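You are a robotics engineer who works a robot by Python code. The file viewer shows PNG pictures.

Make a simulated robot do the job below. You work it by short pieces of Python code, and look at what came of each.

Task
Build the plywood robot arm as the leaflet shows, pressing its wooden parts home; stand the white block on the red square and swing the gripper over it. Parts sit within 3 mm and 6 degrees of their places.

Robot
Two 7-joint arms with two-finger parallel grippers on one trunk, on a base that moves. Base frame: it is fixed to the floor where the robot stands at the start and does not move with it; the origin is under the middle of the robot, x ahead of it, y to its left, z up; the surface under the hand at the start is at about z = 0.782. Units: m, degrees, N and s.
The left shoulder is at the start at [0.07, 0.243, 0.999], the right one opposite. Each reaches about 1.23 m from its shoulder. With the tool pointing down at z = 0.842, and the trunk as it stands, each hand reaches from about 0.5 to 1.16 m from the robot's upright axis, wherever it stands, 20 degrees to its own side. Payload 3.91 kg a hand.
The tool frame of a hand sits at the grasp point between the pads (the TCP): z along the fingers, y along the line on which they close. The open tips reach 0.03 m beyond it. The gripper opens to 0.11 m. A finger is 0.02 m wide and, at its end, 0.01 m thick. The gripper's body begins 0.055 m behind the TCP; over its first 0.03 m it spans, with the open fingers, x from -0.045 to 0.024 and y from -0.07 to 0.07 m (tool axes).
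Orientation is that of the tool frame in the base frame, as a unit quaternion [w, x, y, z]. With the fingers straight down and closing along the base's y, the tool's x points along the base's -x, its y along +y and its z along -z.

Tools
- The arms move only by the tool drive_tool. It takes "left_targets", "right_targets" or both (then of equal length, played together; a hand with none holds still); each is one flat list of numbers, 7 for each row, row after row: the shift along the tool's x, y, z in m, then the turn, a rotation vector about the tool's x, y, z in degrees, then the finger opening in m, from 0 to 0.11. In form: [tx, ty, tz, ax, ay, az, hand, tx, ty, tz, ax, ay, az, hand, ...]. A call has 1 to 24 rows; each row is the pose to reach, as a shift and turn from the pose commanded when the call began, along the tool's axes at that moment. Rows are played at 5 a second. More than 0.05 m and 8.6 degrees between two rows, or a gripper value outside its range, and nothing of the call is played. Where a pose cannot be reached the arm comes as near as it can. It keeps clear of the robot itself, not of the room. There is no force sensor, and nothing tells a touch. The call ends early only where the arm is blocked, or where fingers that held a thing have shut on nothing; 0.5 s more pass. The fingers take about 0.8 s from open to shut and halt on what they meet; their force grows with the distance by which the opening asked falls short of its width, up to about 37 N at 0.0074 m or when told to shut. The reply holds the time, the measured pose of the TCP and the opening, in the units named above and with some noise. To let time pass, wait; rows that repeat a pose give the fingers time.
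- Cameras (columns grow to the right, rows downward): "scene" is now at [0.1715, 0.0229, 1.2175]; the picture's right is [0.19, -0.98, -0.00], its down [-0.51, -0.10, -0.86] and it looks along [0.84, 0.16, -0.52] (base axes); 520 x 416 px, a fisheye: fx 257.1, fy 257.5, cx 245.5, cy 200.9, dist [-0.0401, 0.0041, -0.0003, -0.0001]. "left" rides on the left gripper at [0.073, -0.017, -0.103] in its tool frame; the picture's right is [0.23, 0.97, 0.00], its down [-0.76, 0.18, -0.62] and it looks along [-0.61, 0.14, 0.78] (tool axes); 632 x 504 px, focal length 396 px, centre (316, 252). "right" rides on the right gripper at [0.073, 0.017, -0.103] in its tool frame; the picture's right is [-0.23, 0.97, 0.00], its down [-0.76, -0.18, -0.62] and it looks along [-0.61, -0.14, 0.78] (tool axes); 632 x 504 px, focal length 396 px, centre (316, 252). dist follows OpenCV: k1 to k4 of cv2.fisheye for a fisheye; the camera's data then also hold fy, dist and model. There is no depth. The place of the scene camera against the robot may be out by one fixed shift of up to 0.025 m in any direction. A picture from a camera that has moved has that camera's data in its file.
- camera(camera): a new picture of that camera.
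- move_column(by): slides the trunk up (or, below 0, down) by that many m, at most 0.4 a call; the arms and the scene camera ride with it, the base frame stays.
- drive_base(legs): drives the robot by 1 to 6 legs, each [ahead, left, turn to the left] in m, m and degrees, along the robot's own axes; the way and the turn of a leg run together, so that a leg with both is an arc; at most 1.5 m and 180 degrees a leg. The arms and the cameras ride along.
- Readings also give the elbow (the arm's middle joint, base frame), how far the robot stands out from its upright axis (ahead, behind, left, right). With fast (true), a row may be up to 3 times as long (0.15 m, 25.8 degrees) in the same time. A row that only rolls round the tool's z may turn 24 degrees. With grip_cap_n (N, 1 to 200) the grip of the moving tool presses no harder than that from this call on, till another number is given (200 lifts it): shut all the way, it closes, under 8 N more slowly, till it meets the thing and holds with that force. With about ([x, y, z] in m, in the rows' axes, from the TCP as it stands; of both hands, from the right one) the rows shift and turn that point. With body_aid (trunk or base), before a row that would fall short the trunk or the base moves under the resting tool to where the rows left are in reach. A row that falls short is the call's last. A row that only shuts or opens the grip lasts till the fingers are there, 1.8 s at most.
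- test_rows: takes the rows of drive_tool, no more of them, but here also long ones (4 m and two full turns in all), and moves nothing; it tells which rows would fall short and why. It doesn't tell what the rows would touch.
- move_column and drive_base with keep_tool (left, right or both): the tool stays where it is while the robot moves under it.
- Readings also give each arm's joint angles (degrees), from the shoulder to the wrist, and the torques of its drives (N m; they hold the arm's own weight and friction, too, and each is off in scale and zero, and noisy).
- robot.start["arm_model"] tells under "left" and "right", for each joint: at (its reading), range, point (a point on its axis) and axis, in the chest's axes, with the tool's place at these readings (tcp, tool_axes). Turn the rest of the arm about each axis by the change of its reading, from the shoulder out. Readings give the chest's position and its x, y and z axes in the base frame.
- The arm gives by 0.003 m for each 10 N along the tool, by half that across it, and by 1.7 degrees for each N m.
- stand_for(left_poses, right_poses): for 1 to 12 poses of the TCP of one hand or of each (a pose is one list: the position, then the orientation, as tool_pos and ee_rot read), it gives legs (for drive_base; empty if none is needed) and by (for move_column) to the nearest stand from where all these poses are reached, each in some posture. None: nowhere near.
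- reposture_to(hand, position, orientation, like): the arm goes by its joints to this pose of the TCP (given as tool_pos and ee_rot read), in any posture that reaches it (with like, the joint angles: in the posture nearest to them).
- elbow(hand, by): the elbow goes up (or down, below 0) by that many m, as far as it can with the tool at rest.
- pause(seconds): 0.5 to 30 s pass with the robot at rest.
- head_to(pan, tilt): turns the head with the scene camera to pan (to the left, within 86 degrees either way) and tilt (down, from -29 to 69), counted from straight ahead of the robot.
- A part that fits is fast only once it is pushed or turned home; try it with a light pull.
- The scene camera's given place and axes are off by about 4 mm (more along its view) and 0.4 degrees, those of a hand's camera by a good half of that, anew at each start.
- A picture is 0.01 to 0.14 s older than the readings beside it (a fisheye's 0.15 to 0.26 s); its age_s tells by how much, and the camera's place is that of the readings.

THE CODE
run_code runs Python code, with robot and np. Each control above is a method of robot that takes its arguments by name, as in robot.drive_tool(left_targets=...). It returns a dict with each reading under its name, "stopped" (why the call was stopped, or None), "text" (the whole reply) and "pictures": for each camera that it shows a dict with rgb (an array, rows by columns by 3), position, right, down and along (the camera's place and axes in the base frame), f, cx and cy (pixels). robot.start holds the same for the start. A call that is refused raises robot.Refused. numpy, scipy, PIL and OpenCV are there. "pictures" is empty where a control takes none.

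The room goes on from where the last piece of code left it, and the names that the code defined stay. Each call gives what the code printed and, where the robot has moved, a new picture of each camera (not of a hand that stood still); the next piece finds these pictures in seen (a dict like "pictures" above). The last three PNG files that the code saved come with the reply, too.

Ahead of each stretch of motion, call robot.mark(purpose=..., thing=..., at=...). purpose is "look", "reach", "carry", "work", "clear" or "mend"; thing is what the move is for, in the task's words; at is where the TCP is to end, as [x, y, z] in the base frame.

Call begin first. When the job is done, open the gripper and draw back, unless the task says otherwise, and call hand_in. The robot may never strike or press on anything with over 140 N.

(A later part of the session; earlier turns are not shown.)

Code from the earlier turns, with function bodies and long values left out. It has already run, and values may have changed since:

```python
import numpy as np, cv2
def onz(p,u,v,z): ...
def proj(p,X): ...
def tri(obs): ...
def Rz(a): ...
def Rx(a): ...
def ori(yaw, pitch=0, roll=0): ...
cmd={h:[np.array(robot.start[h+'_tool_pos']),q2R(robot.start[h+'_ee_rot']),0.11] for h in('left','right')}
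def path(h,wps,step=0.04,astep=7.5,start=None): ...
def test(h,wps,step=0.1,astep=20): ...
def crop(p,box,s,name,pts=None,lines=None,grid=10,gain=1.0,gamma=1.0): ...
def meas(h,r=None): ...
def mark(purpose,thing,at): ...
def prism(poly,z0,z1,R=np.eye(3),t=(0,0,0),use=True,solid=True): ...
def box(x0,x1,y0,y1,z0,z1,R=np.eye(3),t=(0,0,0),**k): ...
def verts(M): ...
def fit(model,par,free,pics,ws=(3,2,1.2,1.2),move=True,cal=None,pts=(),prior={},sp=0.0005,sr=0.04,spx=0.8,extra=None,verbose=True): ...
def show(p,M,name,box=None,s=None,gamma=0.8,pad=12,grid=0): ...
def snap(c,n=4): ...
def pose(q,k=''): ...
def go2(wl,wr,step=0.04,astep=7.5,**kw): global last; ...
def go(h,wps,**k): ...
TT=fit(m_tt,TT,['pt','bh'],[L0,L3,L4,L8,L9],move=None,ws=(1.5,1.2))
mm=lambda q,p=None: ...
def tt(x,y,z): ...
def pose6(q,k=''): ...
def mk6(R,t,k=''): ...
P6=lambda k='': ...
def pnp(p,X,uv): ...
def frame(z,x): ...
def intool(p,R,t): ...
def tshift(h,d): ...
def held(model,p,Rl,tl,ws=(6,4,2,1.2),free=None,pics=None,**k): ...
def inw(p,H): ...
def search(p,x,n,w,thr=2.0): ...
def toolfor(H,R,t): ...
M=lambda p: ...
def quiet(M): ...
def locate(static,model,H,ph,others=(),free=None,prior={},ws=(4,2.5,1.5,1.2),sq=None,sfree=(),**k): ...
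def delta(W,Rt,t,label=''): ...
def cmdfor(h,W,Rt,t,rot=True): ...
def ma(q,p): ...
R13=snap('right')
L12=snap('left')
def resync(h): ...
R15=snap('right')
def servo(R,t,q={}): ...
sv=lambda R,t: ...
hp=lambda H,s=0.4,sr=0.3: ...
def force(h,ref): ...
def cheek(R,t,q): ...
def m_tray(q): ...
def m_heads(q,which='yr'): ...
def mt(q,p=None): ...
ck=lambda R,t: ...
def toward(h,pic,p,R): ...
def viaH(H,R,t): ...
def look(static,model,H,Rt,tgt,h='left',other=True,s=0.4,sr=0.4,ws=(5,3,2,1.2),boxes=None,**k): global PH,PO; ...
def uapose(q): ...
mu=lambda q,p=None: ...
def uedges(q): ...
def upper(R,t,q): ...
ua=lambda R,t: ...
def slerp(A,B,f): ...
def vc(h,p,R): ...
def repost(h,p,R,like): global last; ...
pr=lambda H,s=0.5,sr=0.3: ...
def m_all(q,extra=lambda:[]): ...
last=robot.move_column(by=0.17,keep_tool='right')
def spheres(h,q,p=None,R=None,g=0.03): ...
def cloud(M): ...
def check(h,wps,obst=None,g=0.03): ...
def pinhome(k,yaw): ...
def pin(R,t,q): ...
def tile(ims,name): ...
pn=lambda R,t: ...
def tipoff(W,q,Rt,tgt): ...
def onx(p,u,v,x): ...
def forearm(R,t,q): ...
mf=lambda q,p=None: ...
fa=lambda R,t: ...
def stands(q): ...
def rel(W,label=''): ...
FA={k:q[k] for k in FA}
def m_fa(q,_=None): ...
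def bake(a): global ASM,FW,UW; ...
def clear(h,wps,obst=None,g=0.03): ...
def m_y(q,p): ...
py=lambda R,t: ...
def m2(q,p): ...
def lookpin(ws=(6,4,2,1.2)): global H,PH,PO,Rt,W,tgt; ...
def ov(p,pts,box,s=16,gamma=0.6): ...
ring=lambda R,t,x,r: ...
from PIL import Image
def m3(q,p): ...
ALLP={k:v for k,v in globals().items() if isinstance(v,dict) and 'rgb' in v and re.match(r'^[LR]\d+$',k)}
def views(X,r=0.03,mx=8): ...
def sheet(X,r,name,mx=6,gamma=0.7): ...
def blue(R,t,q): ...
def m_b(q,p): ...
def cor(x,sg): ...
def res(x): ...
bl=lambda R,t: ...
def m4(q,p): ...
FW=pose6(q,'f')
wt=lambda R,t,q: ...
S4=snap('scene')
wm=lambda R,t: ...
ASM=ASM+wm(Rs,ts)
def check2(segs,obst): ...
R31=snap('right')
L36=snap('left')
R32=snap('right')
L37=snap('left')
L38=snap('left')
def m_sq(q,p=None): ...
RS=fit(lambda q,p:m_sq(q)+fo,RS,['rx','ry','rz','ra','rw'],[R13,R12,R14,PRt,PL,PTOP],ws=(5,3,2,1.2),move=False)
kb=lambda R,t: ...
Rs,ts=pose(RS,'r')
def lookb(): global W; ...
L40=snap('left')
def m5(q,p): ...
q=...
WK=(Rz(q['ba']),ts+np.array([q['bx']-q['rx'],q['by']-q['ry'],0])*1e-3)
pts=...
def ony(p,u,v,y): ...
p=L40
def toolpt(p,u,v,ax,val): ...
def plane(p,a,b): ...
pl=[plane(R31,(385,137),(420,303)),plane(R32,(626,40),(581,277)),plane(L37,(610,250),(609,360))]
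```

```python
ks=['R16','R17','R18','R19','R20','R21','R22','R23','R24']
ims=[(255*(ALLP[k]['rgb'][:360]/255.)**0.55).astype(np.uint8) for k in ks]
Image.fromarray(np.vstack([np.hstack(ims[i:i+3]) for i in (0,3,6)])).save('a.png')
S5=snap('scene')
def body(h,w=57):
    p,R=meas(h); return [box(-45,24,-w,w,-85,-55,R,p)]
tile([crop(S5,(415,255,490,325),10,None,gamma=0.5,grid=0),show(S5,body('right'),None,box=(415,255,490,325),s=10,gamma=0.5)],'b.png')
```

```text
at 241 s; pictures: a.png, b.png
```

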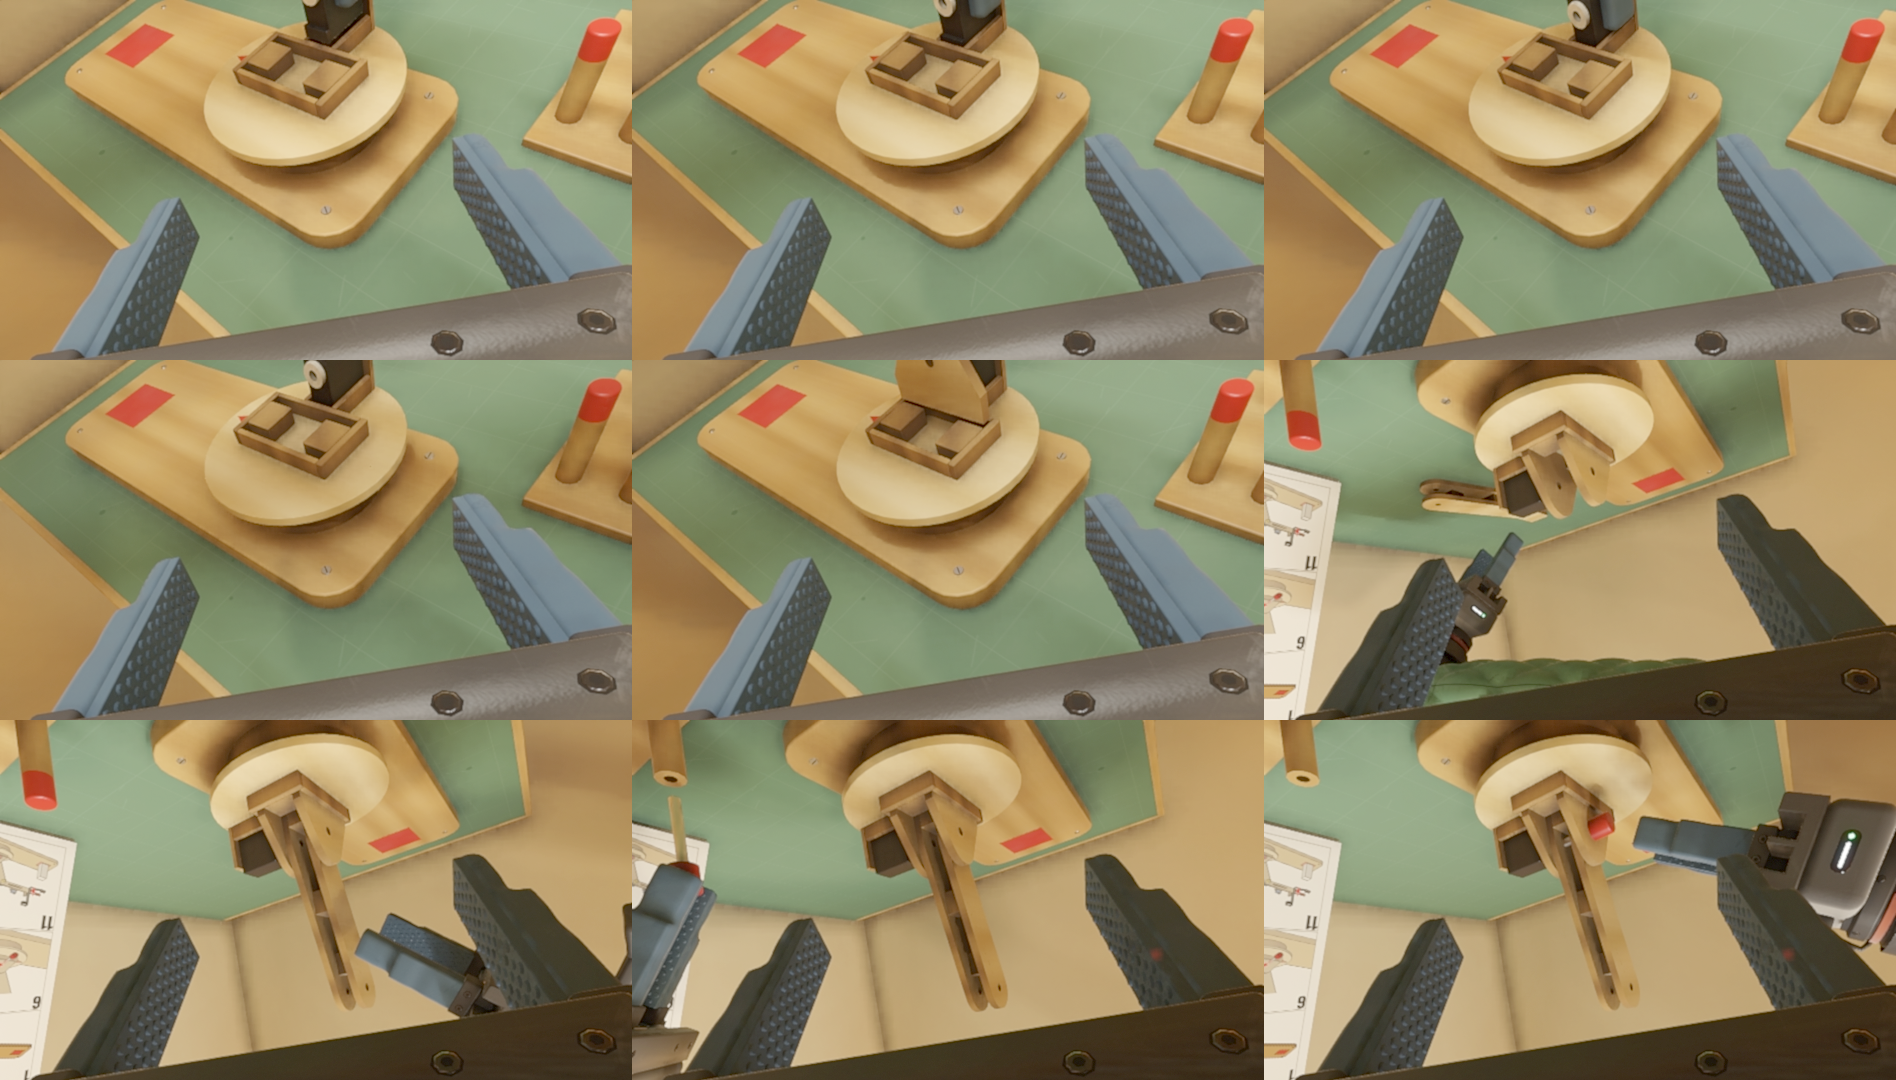

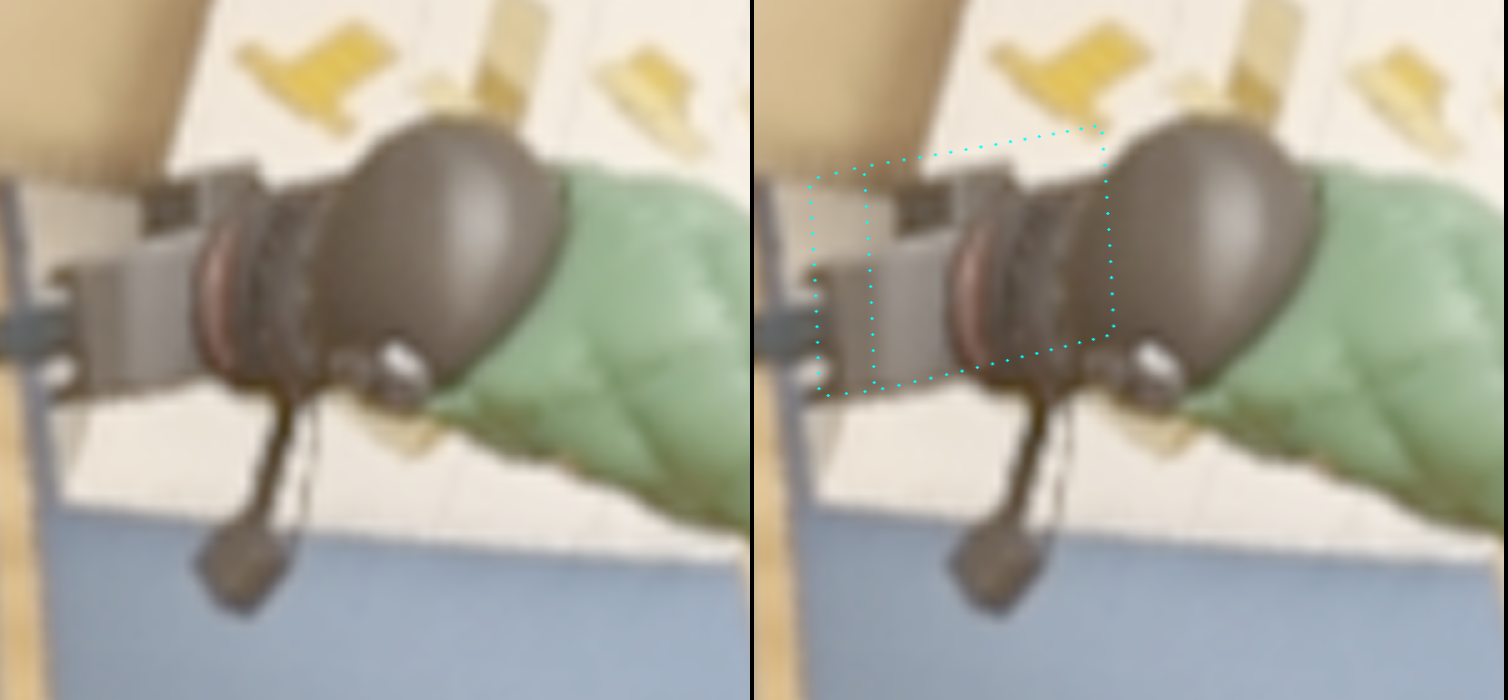

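```python
def grp(R,t,q):
    # origin: socket hole centre, bottom of socket; +y toward the jaws
    h=q['sh']; M=[box(-q['sw'],q['sw'],-q['sb'],q['hb'],0,h,R,t),box(-q['hw'],q['hw'],q['hb'],q['hf'],h-q['gl'],h,R,t)]
    i=q['si']; M+=[prism([(-i,-i),(i,-i),(i,i),(-i,i)],h-0.01,h+0.01,R,t,solid=False)]
    z=h-q['gl']; M+=[box(-q['qw'],q['qw'],q['q0'],q['q1'],z,z+q['qt'],R,t),box(-q['vw'],q['vw'],q['v0'],q['v1'],z+q['qt'],z+q['vh'],R,t)]
    return M
GQ=dict(x=1119,y=-391.7,z=874,a=84.6,sh=17,sw=9.5,sb=9,hb=16.5,hf=19.5,hw=10,gl=108,si=5.6,qw=26,q0=16.5,q1=54,qt=3,vw=5.5,v0=23,v1=45,vh=25.5)
mg=lambda q,p=None:grp(*pose(q),q)
for p_ in (R31,R32,L37,L38): p_['loose']=2
GQ=fit(mg,GQ,['x','y','z','a','sh','sb','gl','q0','q1','qw','v0','v1','vh','vw','hw','sw'],[R31,R32,L37,L38],ws=(3,2,1.5,1.2),prior=dict(sw=(9.5,0.5),v0=(23,2)))
tile([show(p_,mg(GQ),None) for p_ in (R31,R32,L37)],'a.png')
DISP=[box(-60,60,0,12,0,200,Rz(-90)@Rx(-32.6),np.array([0.952,-0.251,0.818]))]
print(verts(DISP).round(3))
Rq,tq_=pose(GQ)
for pitch in (25,32):
    Gq=ori(-90,pitch); gq=np.array([0,-0.002,0.001])-0.03*Gq[:,2]
    pg,Rg=tq_+Rq@gq,Rq@Gq
    wp=[(np.array([0.61,0.42,0.965]),None,0.055),(np.array([0.62,0.23,0.995]),ori(-3,43),0.05),(np.array([0.72,-0.02,1.02]),ori(-5,38),0.045),(np.array([0.88,-0.32,1.03]),Rg,0.042),(np.array([0.97,-0.385,1.005]),Rg,0.042),(pg+Rq@[0,0.035,0.04],Rg,0.042,0.03),(pg,Rg,0.04,0.02)]
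    print(pitch,pg); check('left',wp,obst=ASM+DISP+kb(*WK),g=0.05)
```

```text
x=1118.90(1.52) y=-391.22(0.59) z=873.36(0.78) a=84.82(0.25) sh=18.14(0.40) sb=7.39(0.64) gl=108.57(0.39) q0=16.87(0.55) q1=53.21(0.43) qw=25.99(0.20) v0=23.35(0.47) v1=43.59(0.40) vh=25.59(0.27) vw=5.67(0.12) hw=10.21(0.06) sw=10.35(0.20)
 edges [(244, 0.2), (381, 0.36), (305, 0.23), (265, 0.25)] shift [[0.1, -0.7, 0.4], [0.1, 0.7, 0.2], [-0.3, 0.1, 0.0], [0.1, -0.1, -0.6]]
[[ 0.952 -0.191  0.818]
 [ 0.952 -0.311  0.818]
 [ 0.962 -0.311  0.812]
 [ 0.962 -0.191  0.812]
 [ 1.06  -0.191  0.986]
 [ 1.06  -0.311  0.986]
 [ 1.07  -0.311  0.98 ]
 [ 1.07  -0.191  0.98 ]]
25 [ 1.1083 -0.3903  0.9015]
q [  72.   93. -100.  124.   37.  -29.   51.] e 0.000 elbow [0.05 0.57 1.31] other 0.885 body body | model 0.072 finger
q [  73.   81. -100.  138.   28.  -49.   66.] e 0.000 elbow [0.15 0.58 1.28] other 0.705 body body | model 0.062 finger
q [ 76.  46. -95. 132.  35. -75.  78.] e 0.000 elbow [0.46 0.47 1.22] other 0.437 body body | model 0.081 finger
q [ 79.   7. -90.  96.  55. -82.  74.] e 0.000 elbow [0.66 0.17 1.22] other 0.124 body body | model 0.146 finger
q [ 78.  -3. -91.  76.  56. -76.  66.] e 0.000 elbow [0.67 0.07 1.21] other 0.089 cam body | model 0.067 finger
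q [ 75. -11. -91.  51.  57. -66.  53.] e 0.000 elbow [ 0.66 -0.01  1.19] other 0.088 cam body | model 0.012 body
q [ 73. -17. -90.  36.  59. -61.  45.] e 0.000 elbow [ 0.65 -0.07  1.17] other 0.127 cam finger | model 0.003 body
every row is in reach
32 [ 1.1051 -0.39    0.8998]
q [  72.   93. -100.  124.   37.  -29.   51.] e 0.000 elbow [0.05 0.57 1.31] other 0.885 body body | model 0.072 finger
q [  73.   81. -100.  138.   28.  -49.   66.] e 0.000 elbow [0.15 0.58 1.28] other 0.705 body body | model 0.062 finger
q [ 76.  46. -95. 132.  35. -75.  78.] e 0.000 elbow [0.46 0.47 1.22] other 0.437 body body | model 0.081 finger
q [ 78.   8. -91.  98.  47. -81.  77.] e 0.000 elbow [0.65 0.17 1.21] other 0.123 body body | model 0.142 fore
q [ 77.  -2. -91.  79.  48. -74.  70.] e 0.000 elbow [0.67 0.08 1.2 ] other 0.086 body body | model 0.066 finger
q [ 74.  -9. -92.  56.  49. -63.  59.] e 0.000 elbow [0.66 0.01 1.18] other 0.085 cam body | model 0.012 body
q [ 72. -14. -92.  44.  51. -58.  53.] e 0.000 elbow [ 0.65 -0.04  1.16] other 0.119 cam finger | model 0.0 body
every row is in reach
at 241 s; pictures: scene, a.png
```

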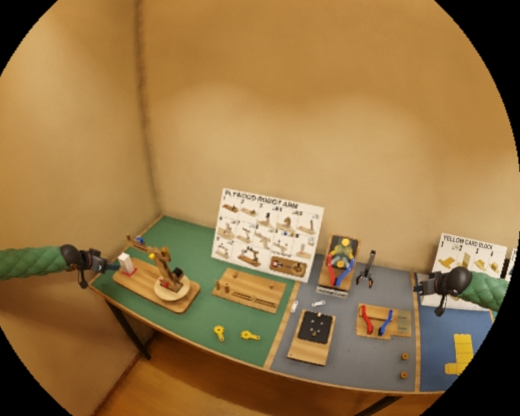

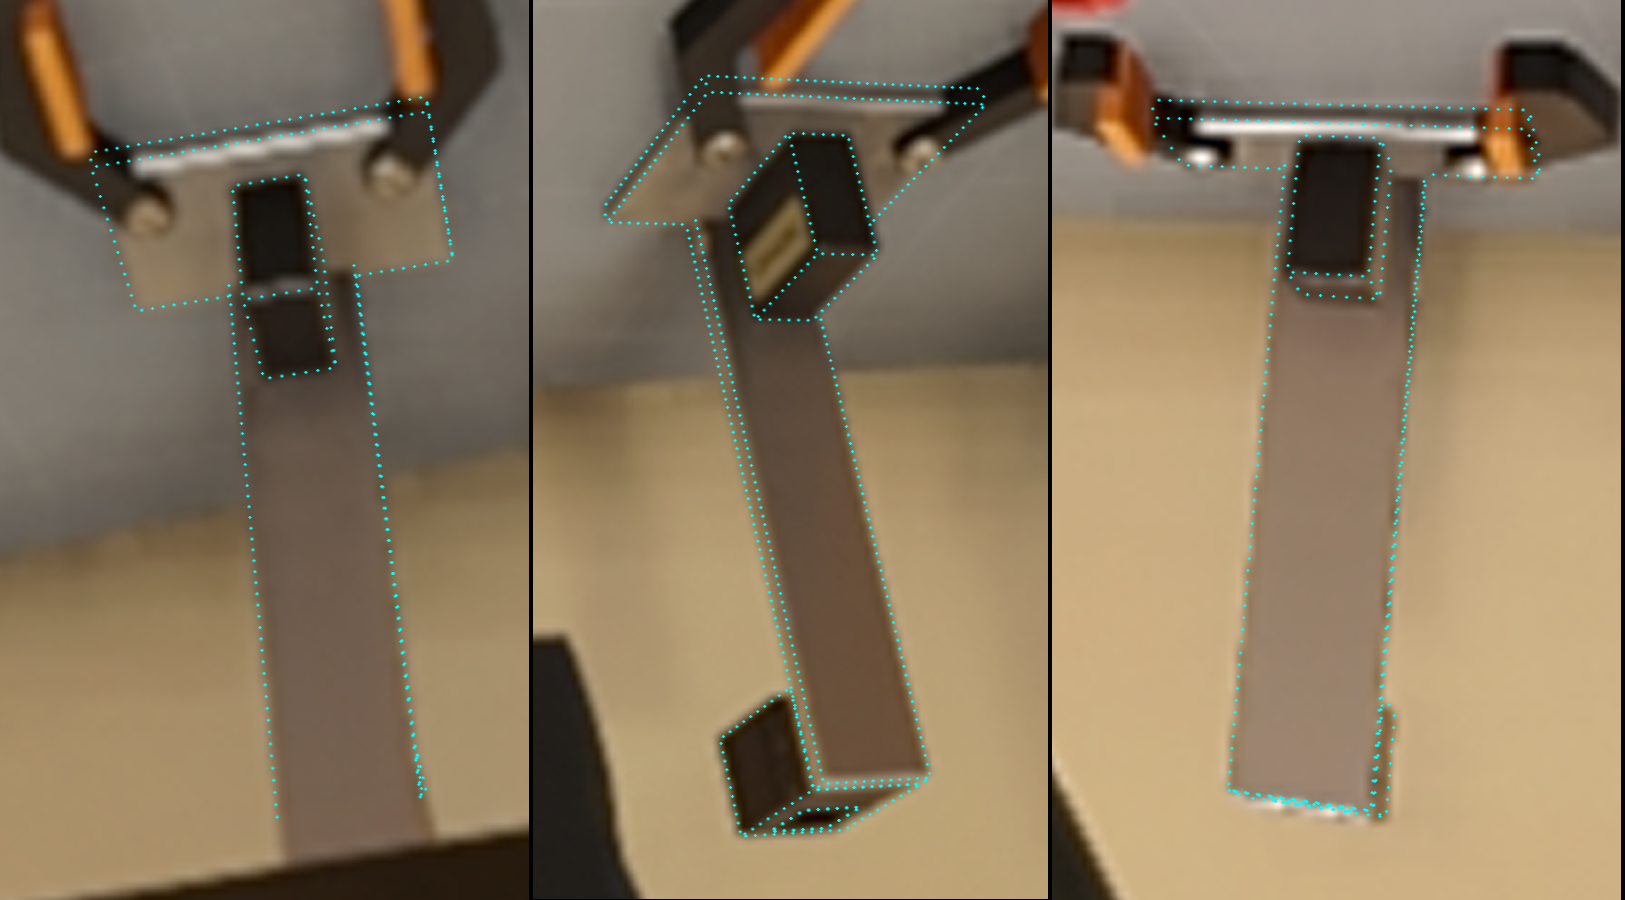

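```python
Gq=ori(-90,28); gq=np.array([0,-0.002,0.001])-0.03*Gq[:,2]
pg,Rg=tq_+Rq@gq,Rq@Gq
wp=[(np.array([0.61,0.42,0.965]),None,0.055),(np.array([0.62,0.23,0.995]),ori(-3,43),0.05),(np.array([0.72,-0.02,1.02]),ori(-5,38),0.045),(np.array([0.88,-0.32,1.03]),Rg,0.042),(np.array([0.97,-0.392,1.005]),Rg,0.042),(pg+Rq@[0.002,0.035,0.04],Rg,0.042,0.025)]
mark('reach','gripper',pg)
go('left',wp,step=0.044)
L41=snap('left'); R33=snap('right'); L41['loose']=3
G2=fit(mg,dict(GQ),['x','y','z','a'],[L41,R33],ws=(10,6,3,2,1.2))
tile([show(L41,mg(G2),None,gamma=0.6,box=(200,0,440,260)),show(R33,mg(G2),None,gamma=0.6,box=(380,40,632,310))],'a.png')
```

```text
left t 248.5 pos [ 1.0752 -0.3827  0.9397] err mm [ 3.   2.3 -1.1] rot err [-0.21 -0.    0.27] grip 0.0419 
   q [75.6, -8.5, -91.4, 56.9, 53.9, -65.5, 57.3] tq [51.99, -5.28, 14.94, 4.37, -0.18, -0.05, 0.09] elbow [0.66 0.02 1.19]
x=1118.78(0.65) y=-391.22(0.57) z=872.58(0.55) a=85.50(0.21)
 edges [(518, 0.39), (378, 0.33)] shift [[-2.0, -0.5, -1.3], [0.2, 0.1, 0.1]]
at 249 s; pictures: scene, left, a.png
```

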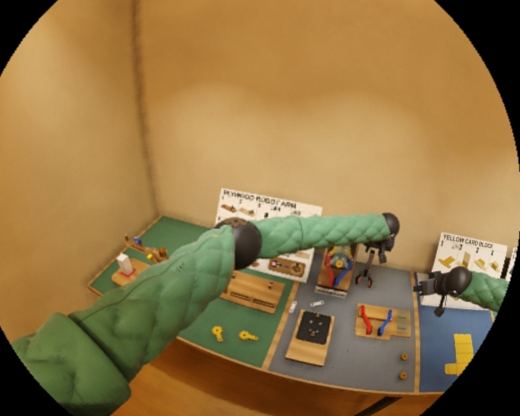

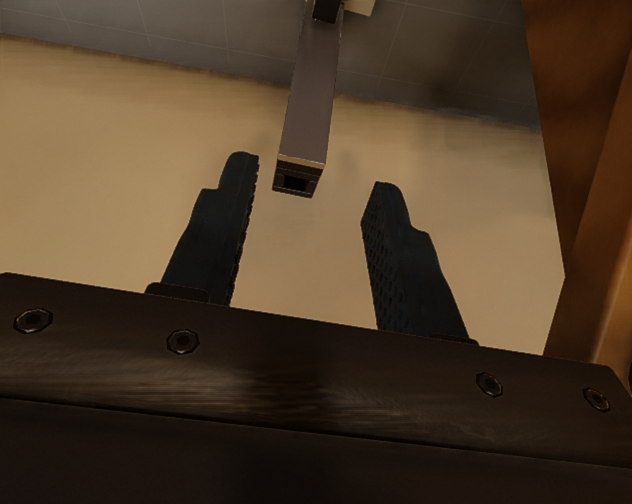

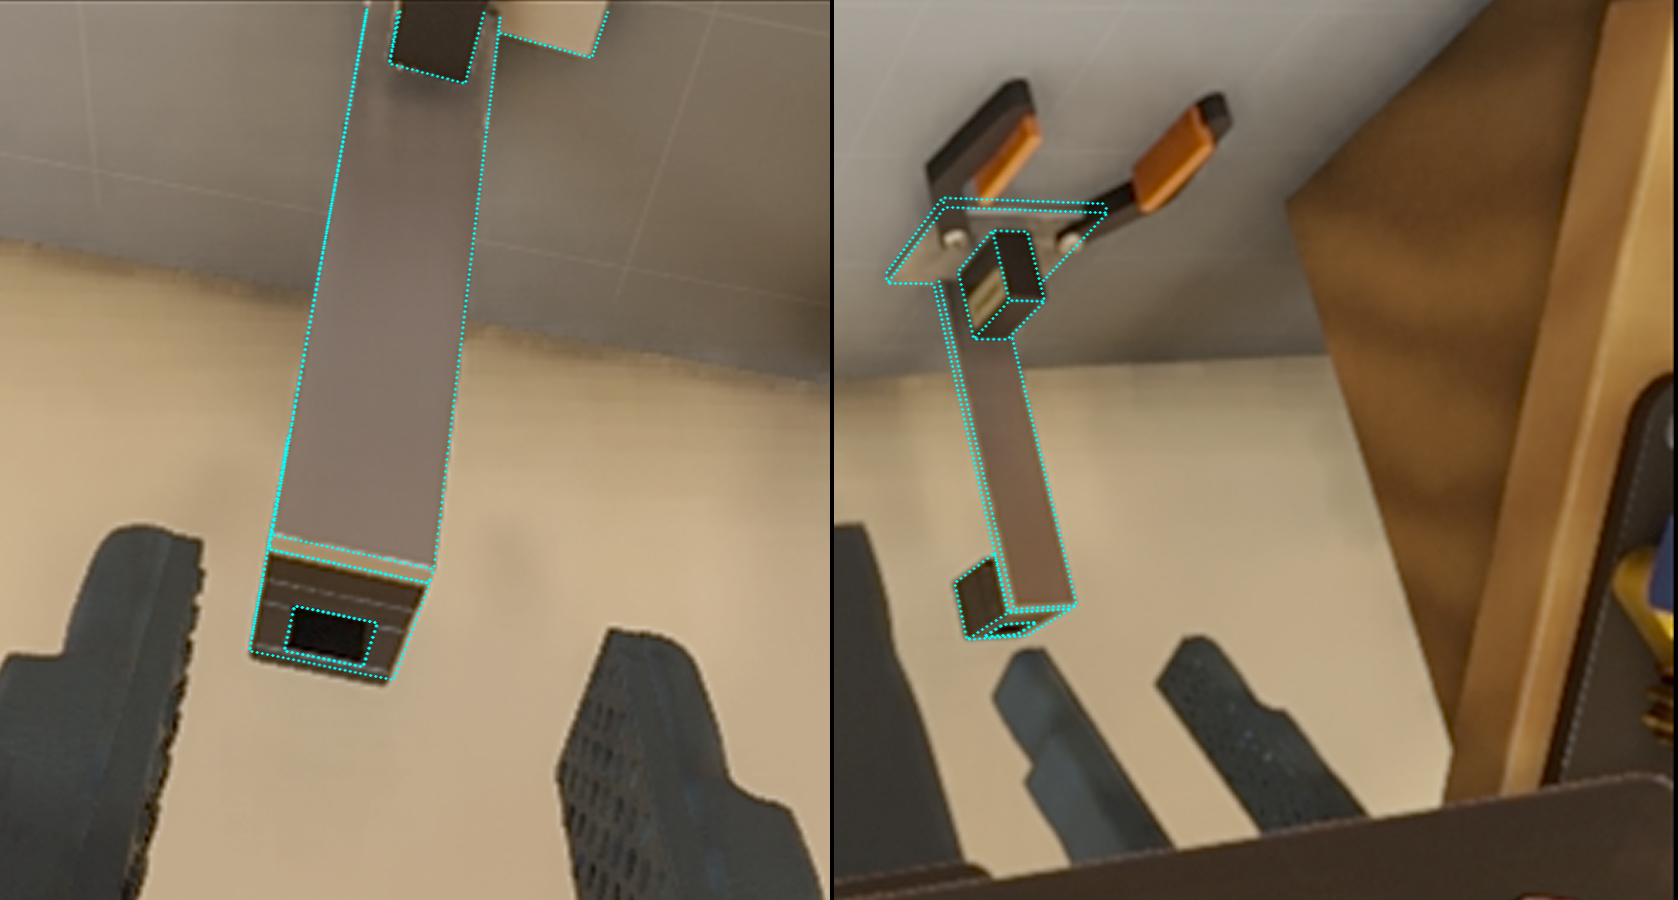

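```python
G2=fit(mg,dict(G2,sb=9.5),['x','y','z','a','sh','sb','hb','hf','gl','q0','q1','qw','v0','v1','vh','vw','hw','sw','si'],[L41,R33,R31,L37],ws=(2,1.5,1.2,1.2),prior=dict(v0=(23,2)))
tile([show(L41,mg(G2),None,gamma=0.45,box=(262,145,337,205),s=10),crop(L41,(262,145,337,205),10,None,gamma=0.45)],'a.png')
show(R33,mg(G2),'b.png',gamma=0.45,box=(408,198,458,238),s=14)
```

```text
x=1118.18(1.12) y=-391.01(0.54) z=872.35(0.66) a=85.13(0.18) sh=18.50(0.40) sb=9.82(0.21) hb=15.16(0.17) hf=19.46(0.20) gl=108.82(0.34) q0=15.44(0.41) q1=52.02(0.46) qw=25.53(0.15) v0=21.80(0.40) v1=43.12(0.42) vh=25.51(0.31) vw=5.78(0.07) hw=10.14(0.05) sw=9.90(0.08) si=5.09(0.08)
 edges [(498, 0.15), (376, 0.37), (237, 0.19), (296, 0.24)] shift [[-0.4, -0.2, -2.4], [0.2, 0.1, 0.3], [-0.1, -0.6, 0.2], [-0.5, 0.1, -0.5]]
at 249 s; pictures: a.png, b.png
```

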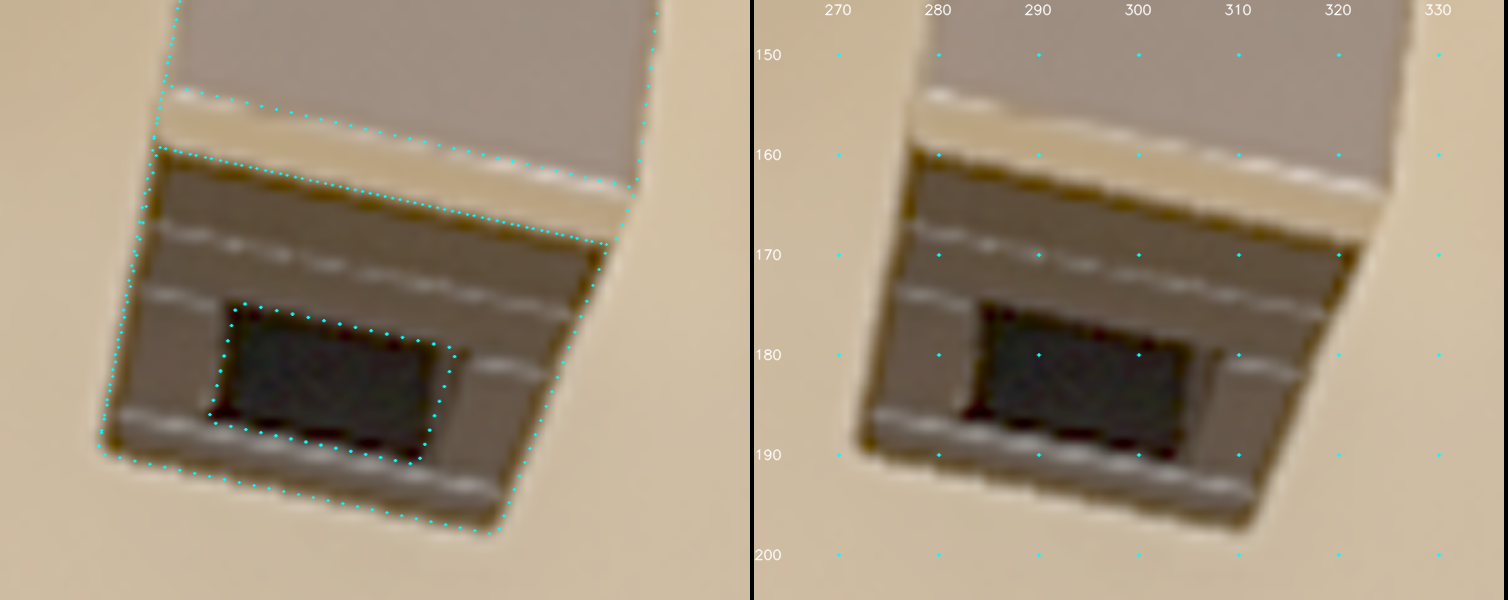

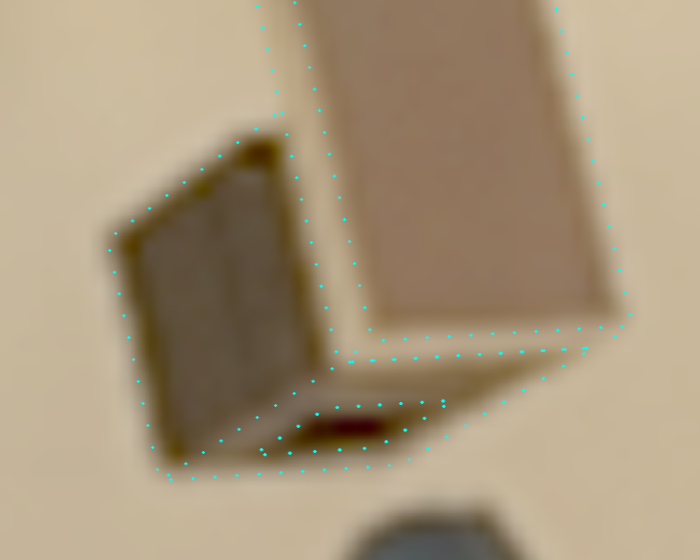

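```python
GQ=G2; Rq,tq_=pose(GQ); gq=np.array([0,-0.002,0.0035])-0.03*Gq[:,2]
pg,Rg=tq_+Rq@gq,Rq@Gq
print(Rq.T@(L41['tp']-pg)*1e3)
p,R=toward('left',L41,pg,Rg)
go('left',[(p+Rq@[0,0.022,0.028],R,0.042),(p+Rq@[0,0.008,0.013],R,0.04),(p,R,0.036,0.008)])
L42=snap('left'); L42['loose']=4
gm=lambda R,t:grp(R,t,GQ)
fit(lambda q,p:mg(GQ),{},[],[L42],ws=(10,6,3,2,1.2))
print(Rq.T@(L42['tp']-pg)*1e3); tq0=last['left_joint torques']
tile([show(L42,mg(GQ),None,gamma=0.6,box=(200,0,440,260)),crop(snap('right'),(380,140,632,310),4,None,gamma=0.6,grid=0)],'a.png')
```

```text
[ 5.1708 30.9963 35.0534]
left t 249.8 pos [ 1.1058 -0.3906  0.9061] err mm [3.2 2.1 0.3] rot err [-0.18  0.04  0.24] grip 0.0363 
   q [73.4, -13.4, -91.1, 45.4, 54.0, -61.4, 51.8] tq [51.86, -6.52, 11.99, 4.51, -0.11, 0.11, 0.09] elbow [ 0.66 -0.03  1.17]

 edges [(575, 0.24)] shift [[-0.2, -0.1, -2.3]]
[-0.7321  0.3501  1.2251]
at 250 s; pictures: scene, left, a.png
```

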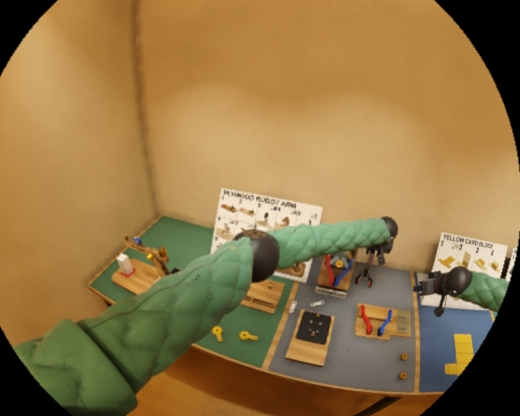

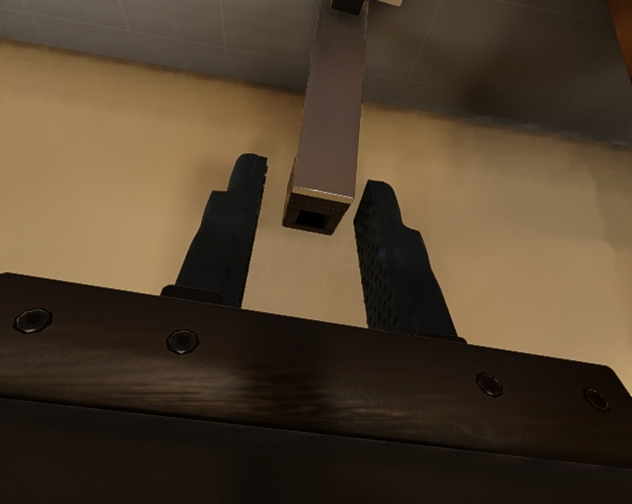

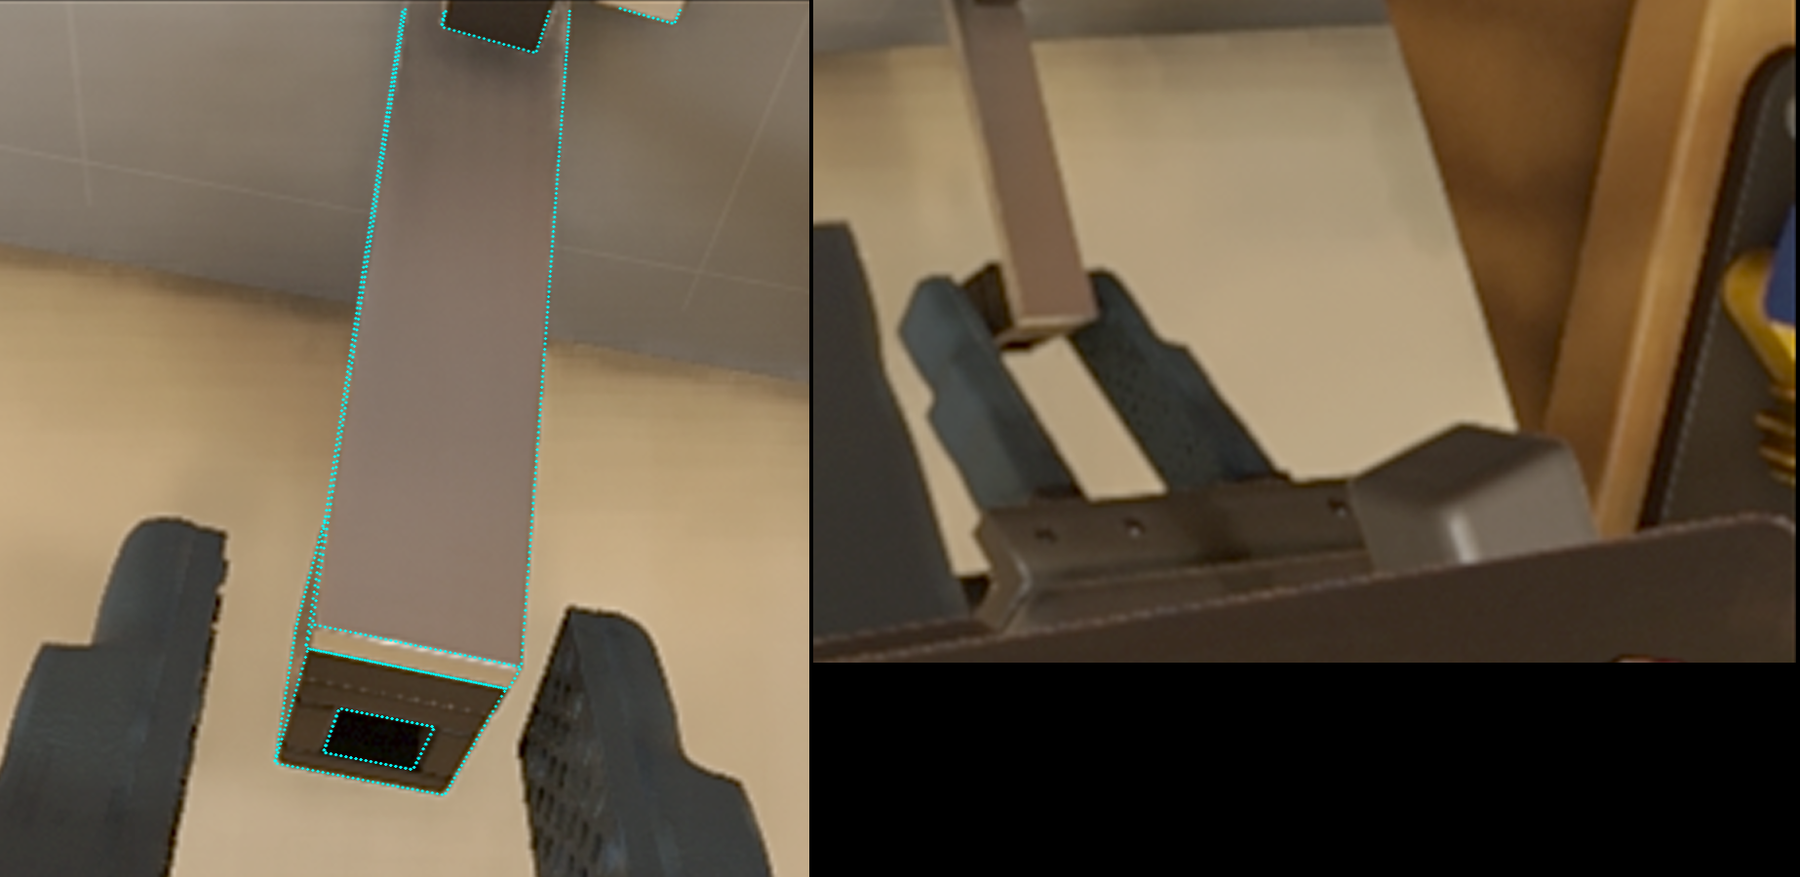

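```python
c=cmd['left'][0]+Rq@[0.0006,-0.0002,-0.001]
go('left',[(c,None,0.026),(None,None,0.0)])
print(force('left',tq0))
L43=snap('left'); R34=snap('right')
H=(Gq.T,Gq.T@(-gq))
H,W,q=locate([],gm,H,L43,[],prior=hp(H,0.6,0.5),ws=(6,4,2,1.2),move=False)
Rs,ts=FW[0],FW[1]+FW[0]@np.array([0,FA['py'],FA['fz1']])*1e-3; ps,Rps=toolfor(H,Rs,ts); print(ts,ps)
mark('carry','gripper',ps)
go('left',[(c+[-0.002,-0.001,0.015],None,0.0,0.008),(c+[-0.03,-0.004,0.055],None,0.0,0.025),(np.array([0.98,-0.395,1.025]),None,0.0)])
L44=snap('left')
H2,W,q=locate([],gm,H,L44,[],prior=hp(H,0.6,0.5),ws=(6,4,2,1.2),move=False)
tile([show(p_,gm(*inw(p_,H)),None,gamma=0.6,box=(200,0,440,260)) for p_ in (L43,L44)],'a.png')
R0=cmd['left'][1]
wl1=[(np.array([0.89,-0.29,1.07]),slerp(R0,Rps,0.1),0.0),(np.array([0.86,0.12,1.10]),slerp(R0,Rps,0.55),0.0)]
wr1=[(np.array([0.79,-0.47,0.975]),ori(21,41),0.04),(np.array([0.72,-0.27,0.99]),ori(24,45),0.06)]
wl2=[(np.array([0.85,0.36,1.10]),slerp(R0,Rps,0.92),0.0),(ps+[0.07,0.018,0.05],Rps,0.0,0.03),(ps+[0.02,0.014,0.04],Rps,0.0,0.02),(ps+[0,0.009,0.034],Rps,0.0,0.01)]
wr2=[(np.array([0.63,0.1,1.02]),ori(30,50),0.1),(np.array([0.60,0.28,1.03]),ori(35,52),0.11),(np.array([0.615,0.385,1.035]),ori(36,52),0.11)]
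check2([(wl1,wr1),(wl2,wr2)],ASM+kb(*WK)+DISP)
test('left',wl1+wl2); test('right',wr1+wr2)
v=vc('right',*wr2[-1][:2]); print(v['position'],proj(v,np.array([ts,ts+[0,0,0.05],ts+[0,0.075,-0.09],[0.733,0.548,0.883],FW[1]])).round())
```

```text
left t 250.4 pos [ 1.1076 -0.3918  0.9049] err mm [4.8 0.4 0.1] rot err [-0.25  0.09  0.24] grip 0.0204 
   q [73.4, -13.5, -91.0, 45.1, 54.1, -61.3, 51.6] tq [50.79, -6.41, 12.2, 4.25, -0.09, -0.02, 0.02] elbow [ 0.66 -0.03  1.17]
[ 0.4 -0.4  0.5]
hx=3.76(0.09) hy=-0.14(0.06) hz=32.70(0.19) hrx=-0.16(0.12) hry=-0.16(0.08) hrz=0.36(0.17)
 edges [(487, 0.22)] shift []
[0.735  0.4695 0.9977] [0.7355 0.4814 1.0284]
left t 252.3 pos [ 0.9835 -0.3947  1.0278] err mm [3.5 0.3 2.8] rot err [-0.16 -0.07  0.24] grip 0.0204 
   q [80.3, -3.0, -90.5, 77.1, 54.1, -76.2, 68.3] tq [49.51, -2.95, 18.25, 3.63, -0.18, -0.17, 0.08] elbow [0.67 0.07 1.23]
hx=3.65(0.09) hy=-0.08(0.06) hz=32.94(0.18) hrx=-0.15(0.12) hry=0.08(0.08) hrz=-0.13(0.17)
 edges [(487, 0.19)] shift []
15 rows; e 0.000 [ 82.  53. -86. 106.  91. -62. -11.] [  67.   58.  -94.  140. -161.   73. -100.] {'left': array([0.41, 0.5 , 1.28]), 'right': array([ 0.61, -0.82,  1.19])} arms 0.104 cam body model 0.097 left finger
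18 rows; e 0.000 [ 76.  72. -82.  85. 115. -85. -91.] [  69.  -16.  -92.   87. -162.   83. -101.] {'left': array([0.24, 0.56, 1.28]), 'right': array([ 0.66, -0.17,  1.13])} arms 0.119 finger finger model 0.014 left finger
every row is in reach
every row is in reach
[0.5033 0.3246 1.0404] [[332. 188.]
 [345. 260.]
 [393.  67.]
 [392.  35.]
 [132. 183.]]
at 252 s; pictures: scene, left, a.png
```

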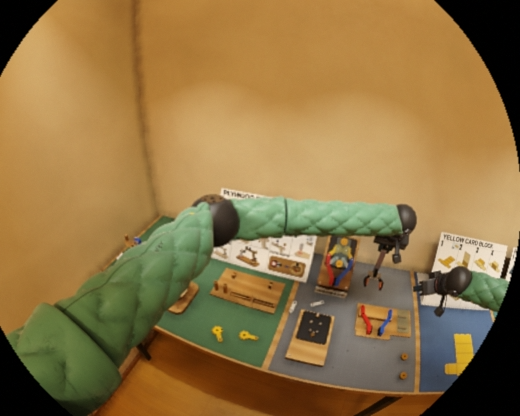

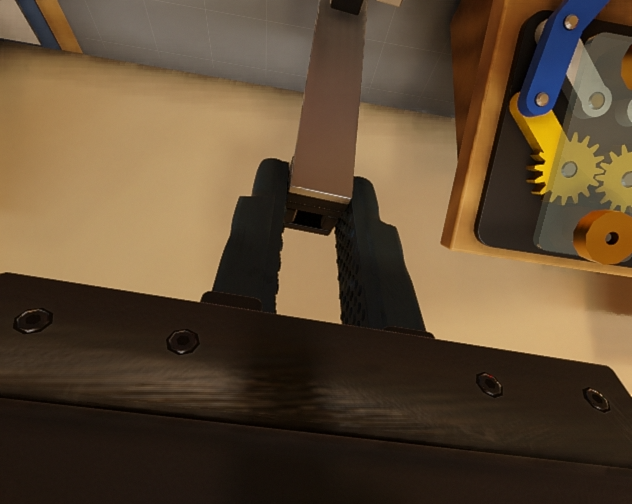

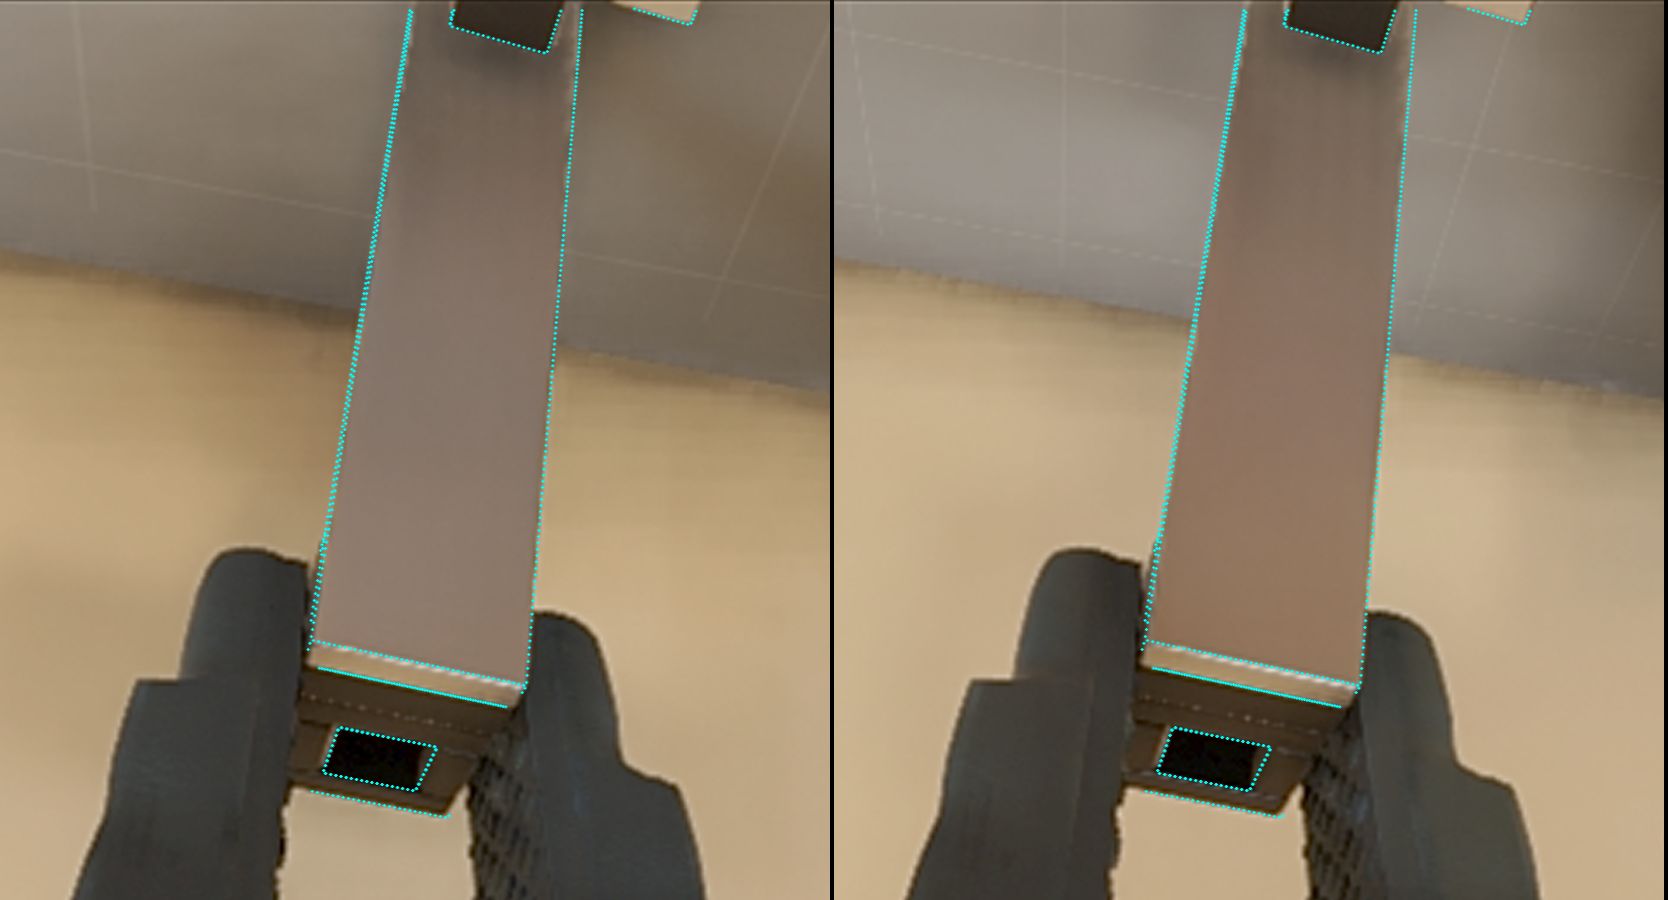

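```python
H=H2
wr1=[(np.array([0.80,-0.48,0.975]),ori(22,39),0.04),(np.array([0.76,-0.27,0.99]),ori(27,41),0.06)]
wr2=[(np.array([0.65,0.08,1.025]),ori(35,46),0.1),(np.array([0.605,0.27,1.04]),ori(39,49),0.11),(np.array([0.62,0.38,1.045]),ori(40,50),0.11)]
check2([(wl1,wr1),(wl2,wr2)],ASM+kb(*WK)+DISP)
gfull=lambda R,t:gm(R,t)+[box(-40,40,45,100,-91,-78,R,t)]
from scipy.spatial import cKDTree
KT=cKDTree(cloud(ASM+kb(*WK)+DISP))
ds=[round(float(KT.query(cloud(gfull(R@H[0],p+R@H[1])))[0].min()),3) for p,R,_ in path('left',wl1+wl2)]; print(ds)
assert min(ds)>0.007 and min(ds[:-8])>0.02
go2(wl1,wr1)
check2([(wl2,wr2)],ASM+kb(*WK))
go2(wl2,wr2)
PH=snap('left'); PO=snap('right')
STAT=lambda q:m_all(q)+kb(*WK)
H2,W,q=locate(STAT,gm,H,PH,[PO],prior=hp(H,0.3,0.3),ws=(10,6,3,2,1.2),sq=dict(a=TT['a']),sfree=['a']); delta(W,Rs,ts)
BX=[(200,0,440,300),(230,20,450,300)]
tile([show(p,STAT(q)+gm(*W),None,gamma=0.7,box=b) for p,b in zip((PH,PO),BX)],'a.png')
```

```text
15 rows; e 0.000 [ 82.  53. -86. 106.  91. -62. -11.] [  70.   58.  -94.  135. -151.   67. -107.] {'left': array([0.41, 0.5 , 1.28]), 'right': array([ 0.61, -0.82,  1.2 ])} arms 0.105 body body model 0.097 left finger
18 rows; e 0.000 [ 76.  72. -82.  85. 115. -85. -91.] [  71.  -15.  -92.   88. -156.   80. -103.] {'left': array([0.24, 0.56, 1.28]), 'right': array([ 0.68, -0.18,  1.15])} arms 0.119 finger finger model 0.014 left finger
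[0.058, 0.074, 0.099, 0.127, 0.128, 0.126, 0.134, 0.15, 0.169, 0.192, 0.219, 0.206, 0.173, 0.144, 0.115, 0.085, 0.054, 0.038, 0.041, 0.046, 0.052, 0.058, 0.054, 0.046, 0.04, 0.037, 0.044, 0.031, 0.024, 0.014, 0.012, 0.01, 0.009]
left t 256.4 pos [0.8612 0.1216 1.102 ] err mm [1.2 1.6 2. ] rot err [-0.04  0.13  0.37] grip 0.0204 
   q [83.0, 53.2, -85.5, 107.6, 89.9, -62.7, -9.5] tq [40.45, 3.09, 19.44, 2.34, 0.29, 0.25, 0.08] elbow [0.41 0.51 1.28]
right t 256.4 pos [ 0.7623 -0.2715  0.9877] err mm [ 2.3 -1.5 -2.3] rot err [0.2  0.21 0.33] grip 0.0603 
   q [70.1, 59.3, -93.7, 135.9, -151.5, 66.3, -107.2] tq [31.43, 6.91, 14.32, 6.83, -0.72, -0.24, 0.2] elbow [ 0.6  -0.82  1.21]
18 rows; e 0.000 [ 76.  72. -82.  86. 114. -85. -90.] [  71.  -14.  -92.   89. -157.   80. -102.] {'left': array([0.24, 0.57, 1.28]), 'right': array([ 0.68, -0.18,  1.15])} arms 0.119 finger finger model 0.014 left finger
left t 261.2 pos [0.737  0.4938 1.0607] err mm [ 1.5  3.4 -1.7] rot err [-0.37  0.08  0.43] grip 0.0204 
   q [76.5, 73.1, -81.3, 88.0, 113.9, -84.7, -88.4] tq [32.23, 9.47, 19.1, 1.98, 0.74, -0.33, 0.06] elbow [0.23 0.57 1.28]
right t 261.2 pos [0.6227 0.3824 1.0472] err mm [2.7 2.4 2.2] rot err [ 0.22  0.02 -0.14] grip 0.1083 
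   q [76.7, -13.8, -94.9, 91.4, -153.1, 78.7, -97.1] tq [43.28, -7.74, 18.08, 5.49, -1.0, -0.16, 0.4] elbow [ 0.69 -0.18  1.19]
hx=3.66(0.07) hy=-0.12(0.06) hz=33.23(0.14) hrx=0.41(0.10) hry=0.25(0.07) hrz=0.10(0.16) a=-1.22(0.05)
 edges [(1165, 0.32), (1926, 0.38)] shift [[-0.0, -0.8, -0.5], [-0.3, -0.3, 0.8]]
 off mm [ 1.19 10.84 31.29] deg [-0.08  0.41  0.32]
at 261 s; pictures: scene, right, left, a.png
```

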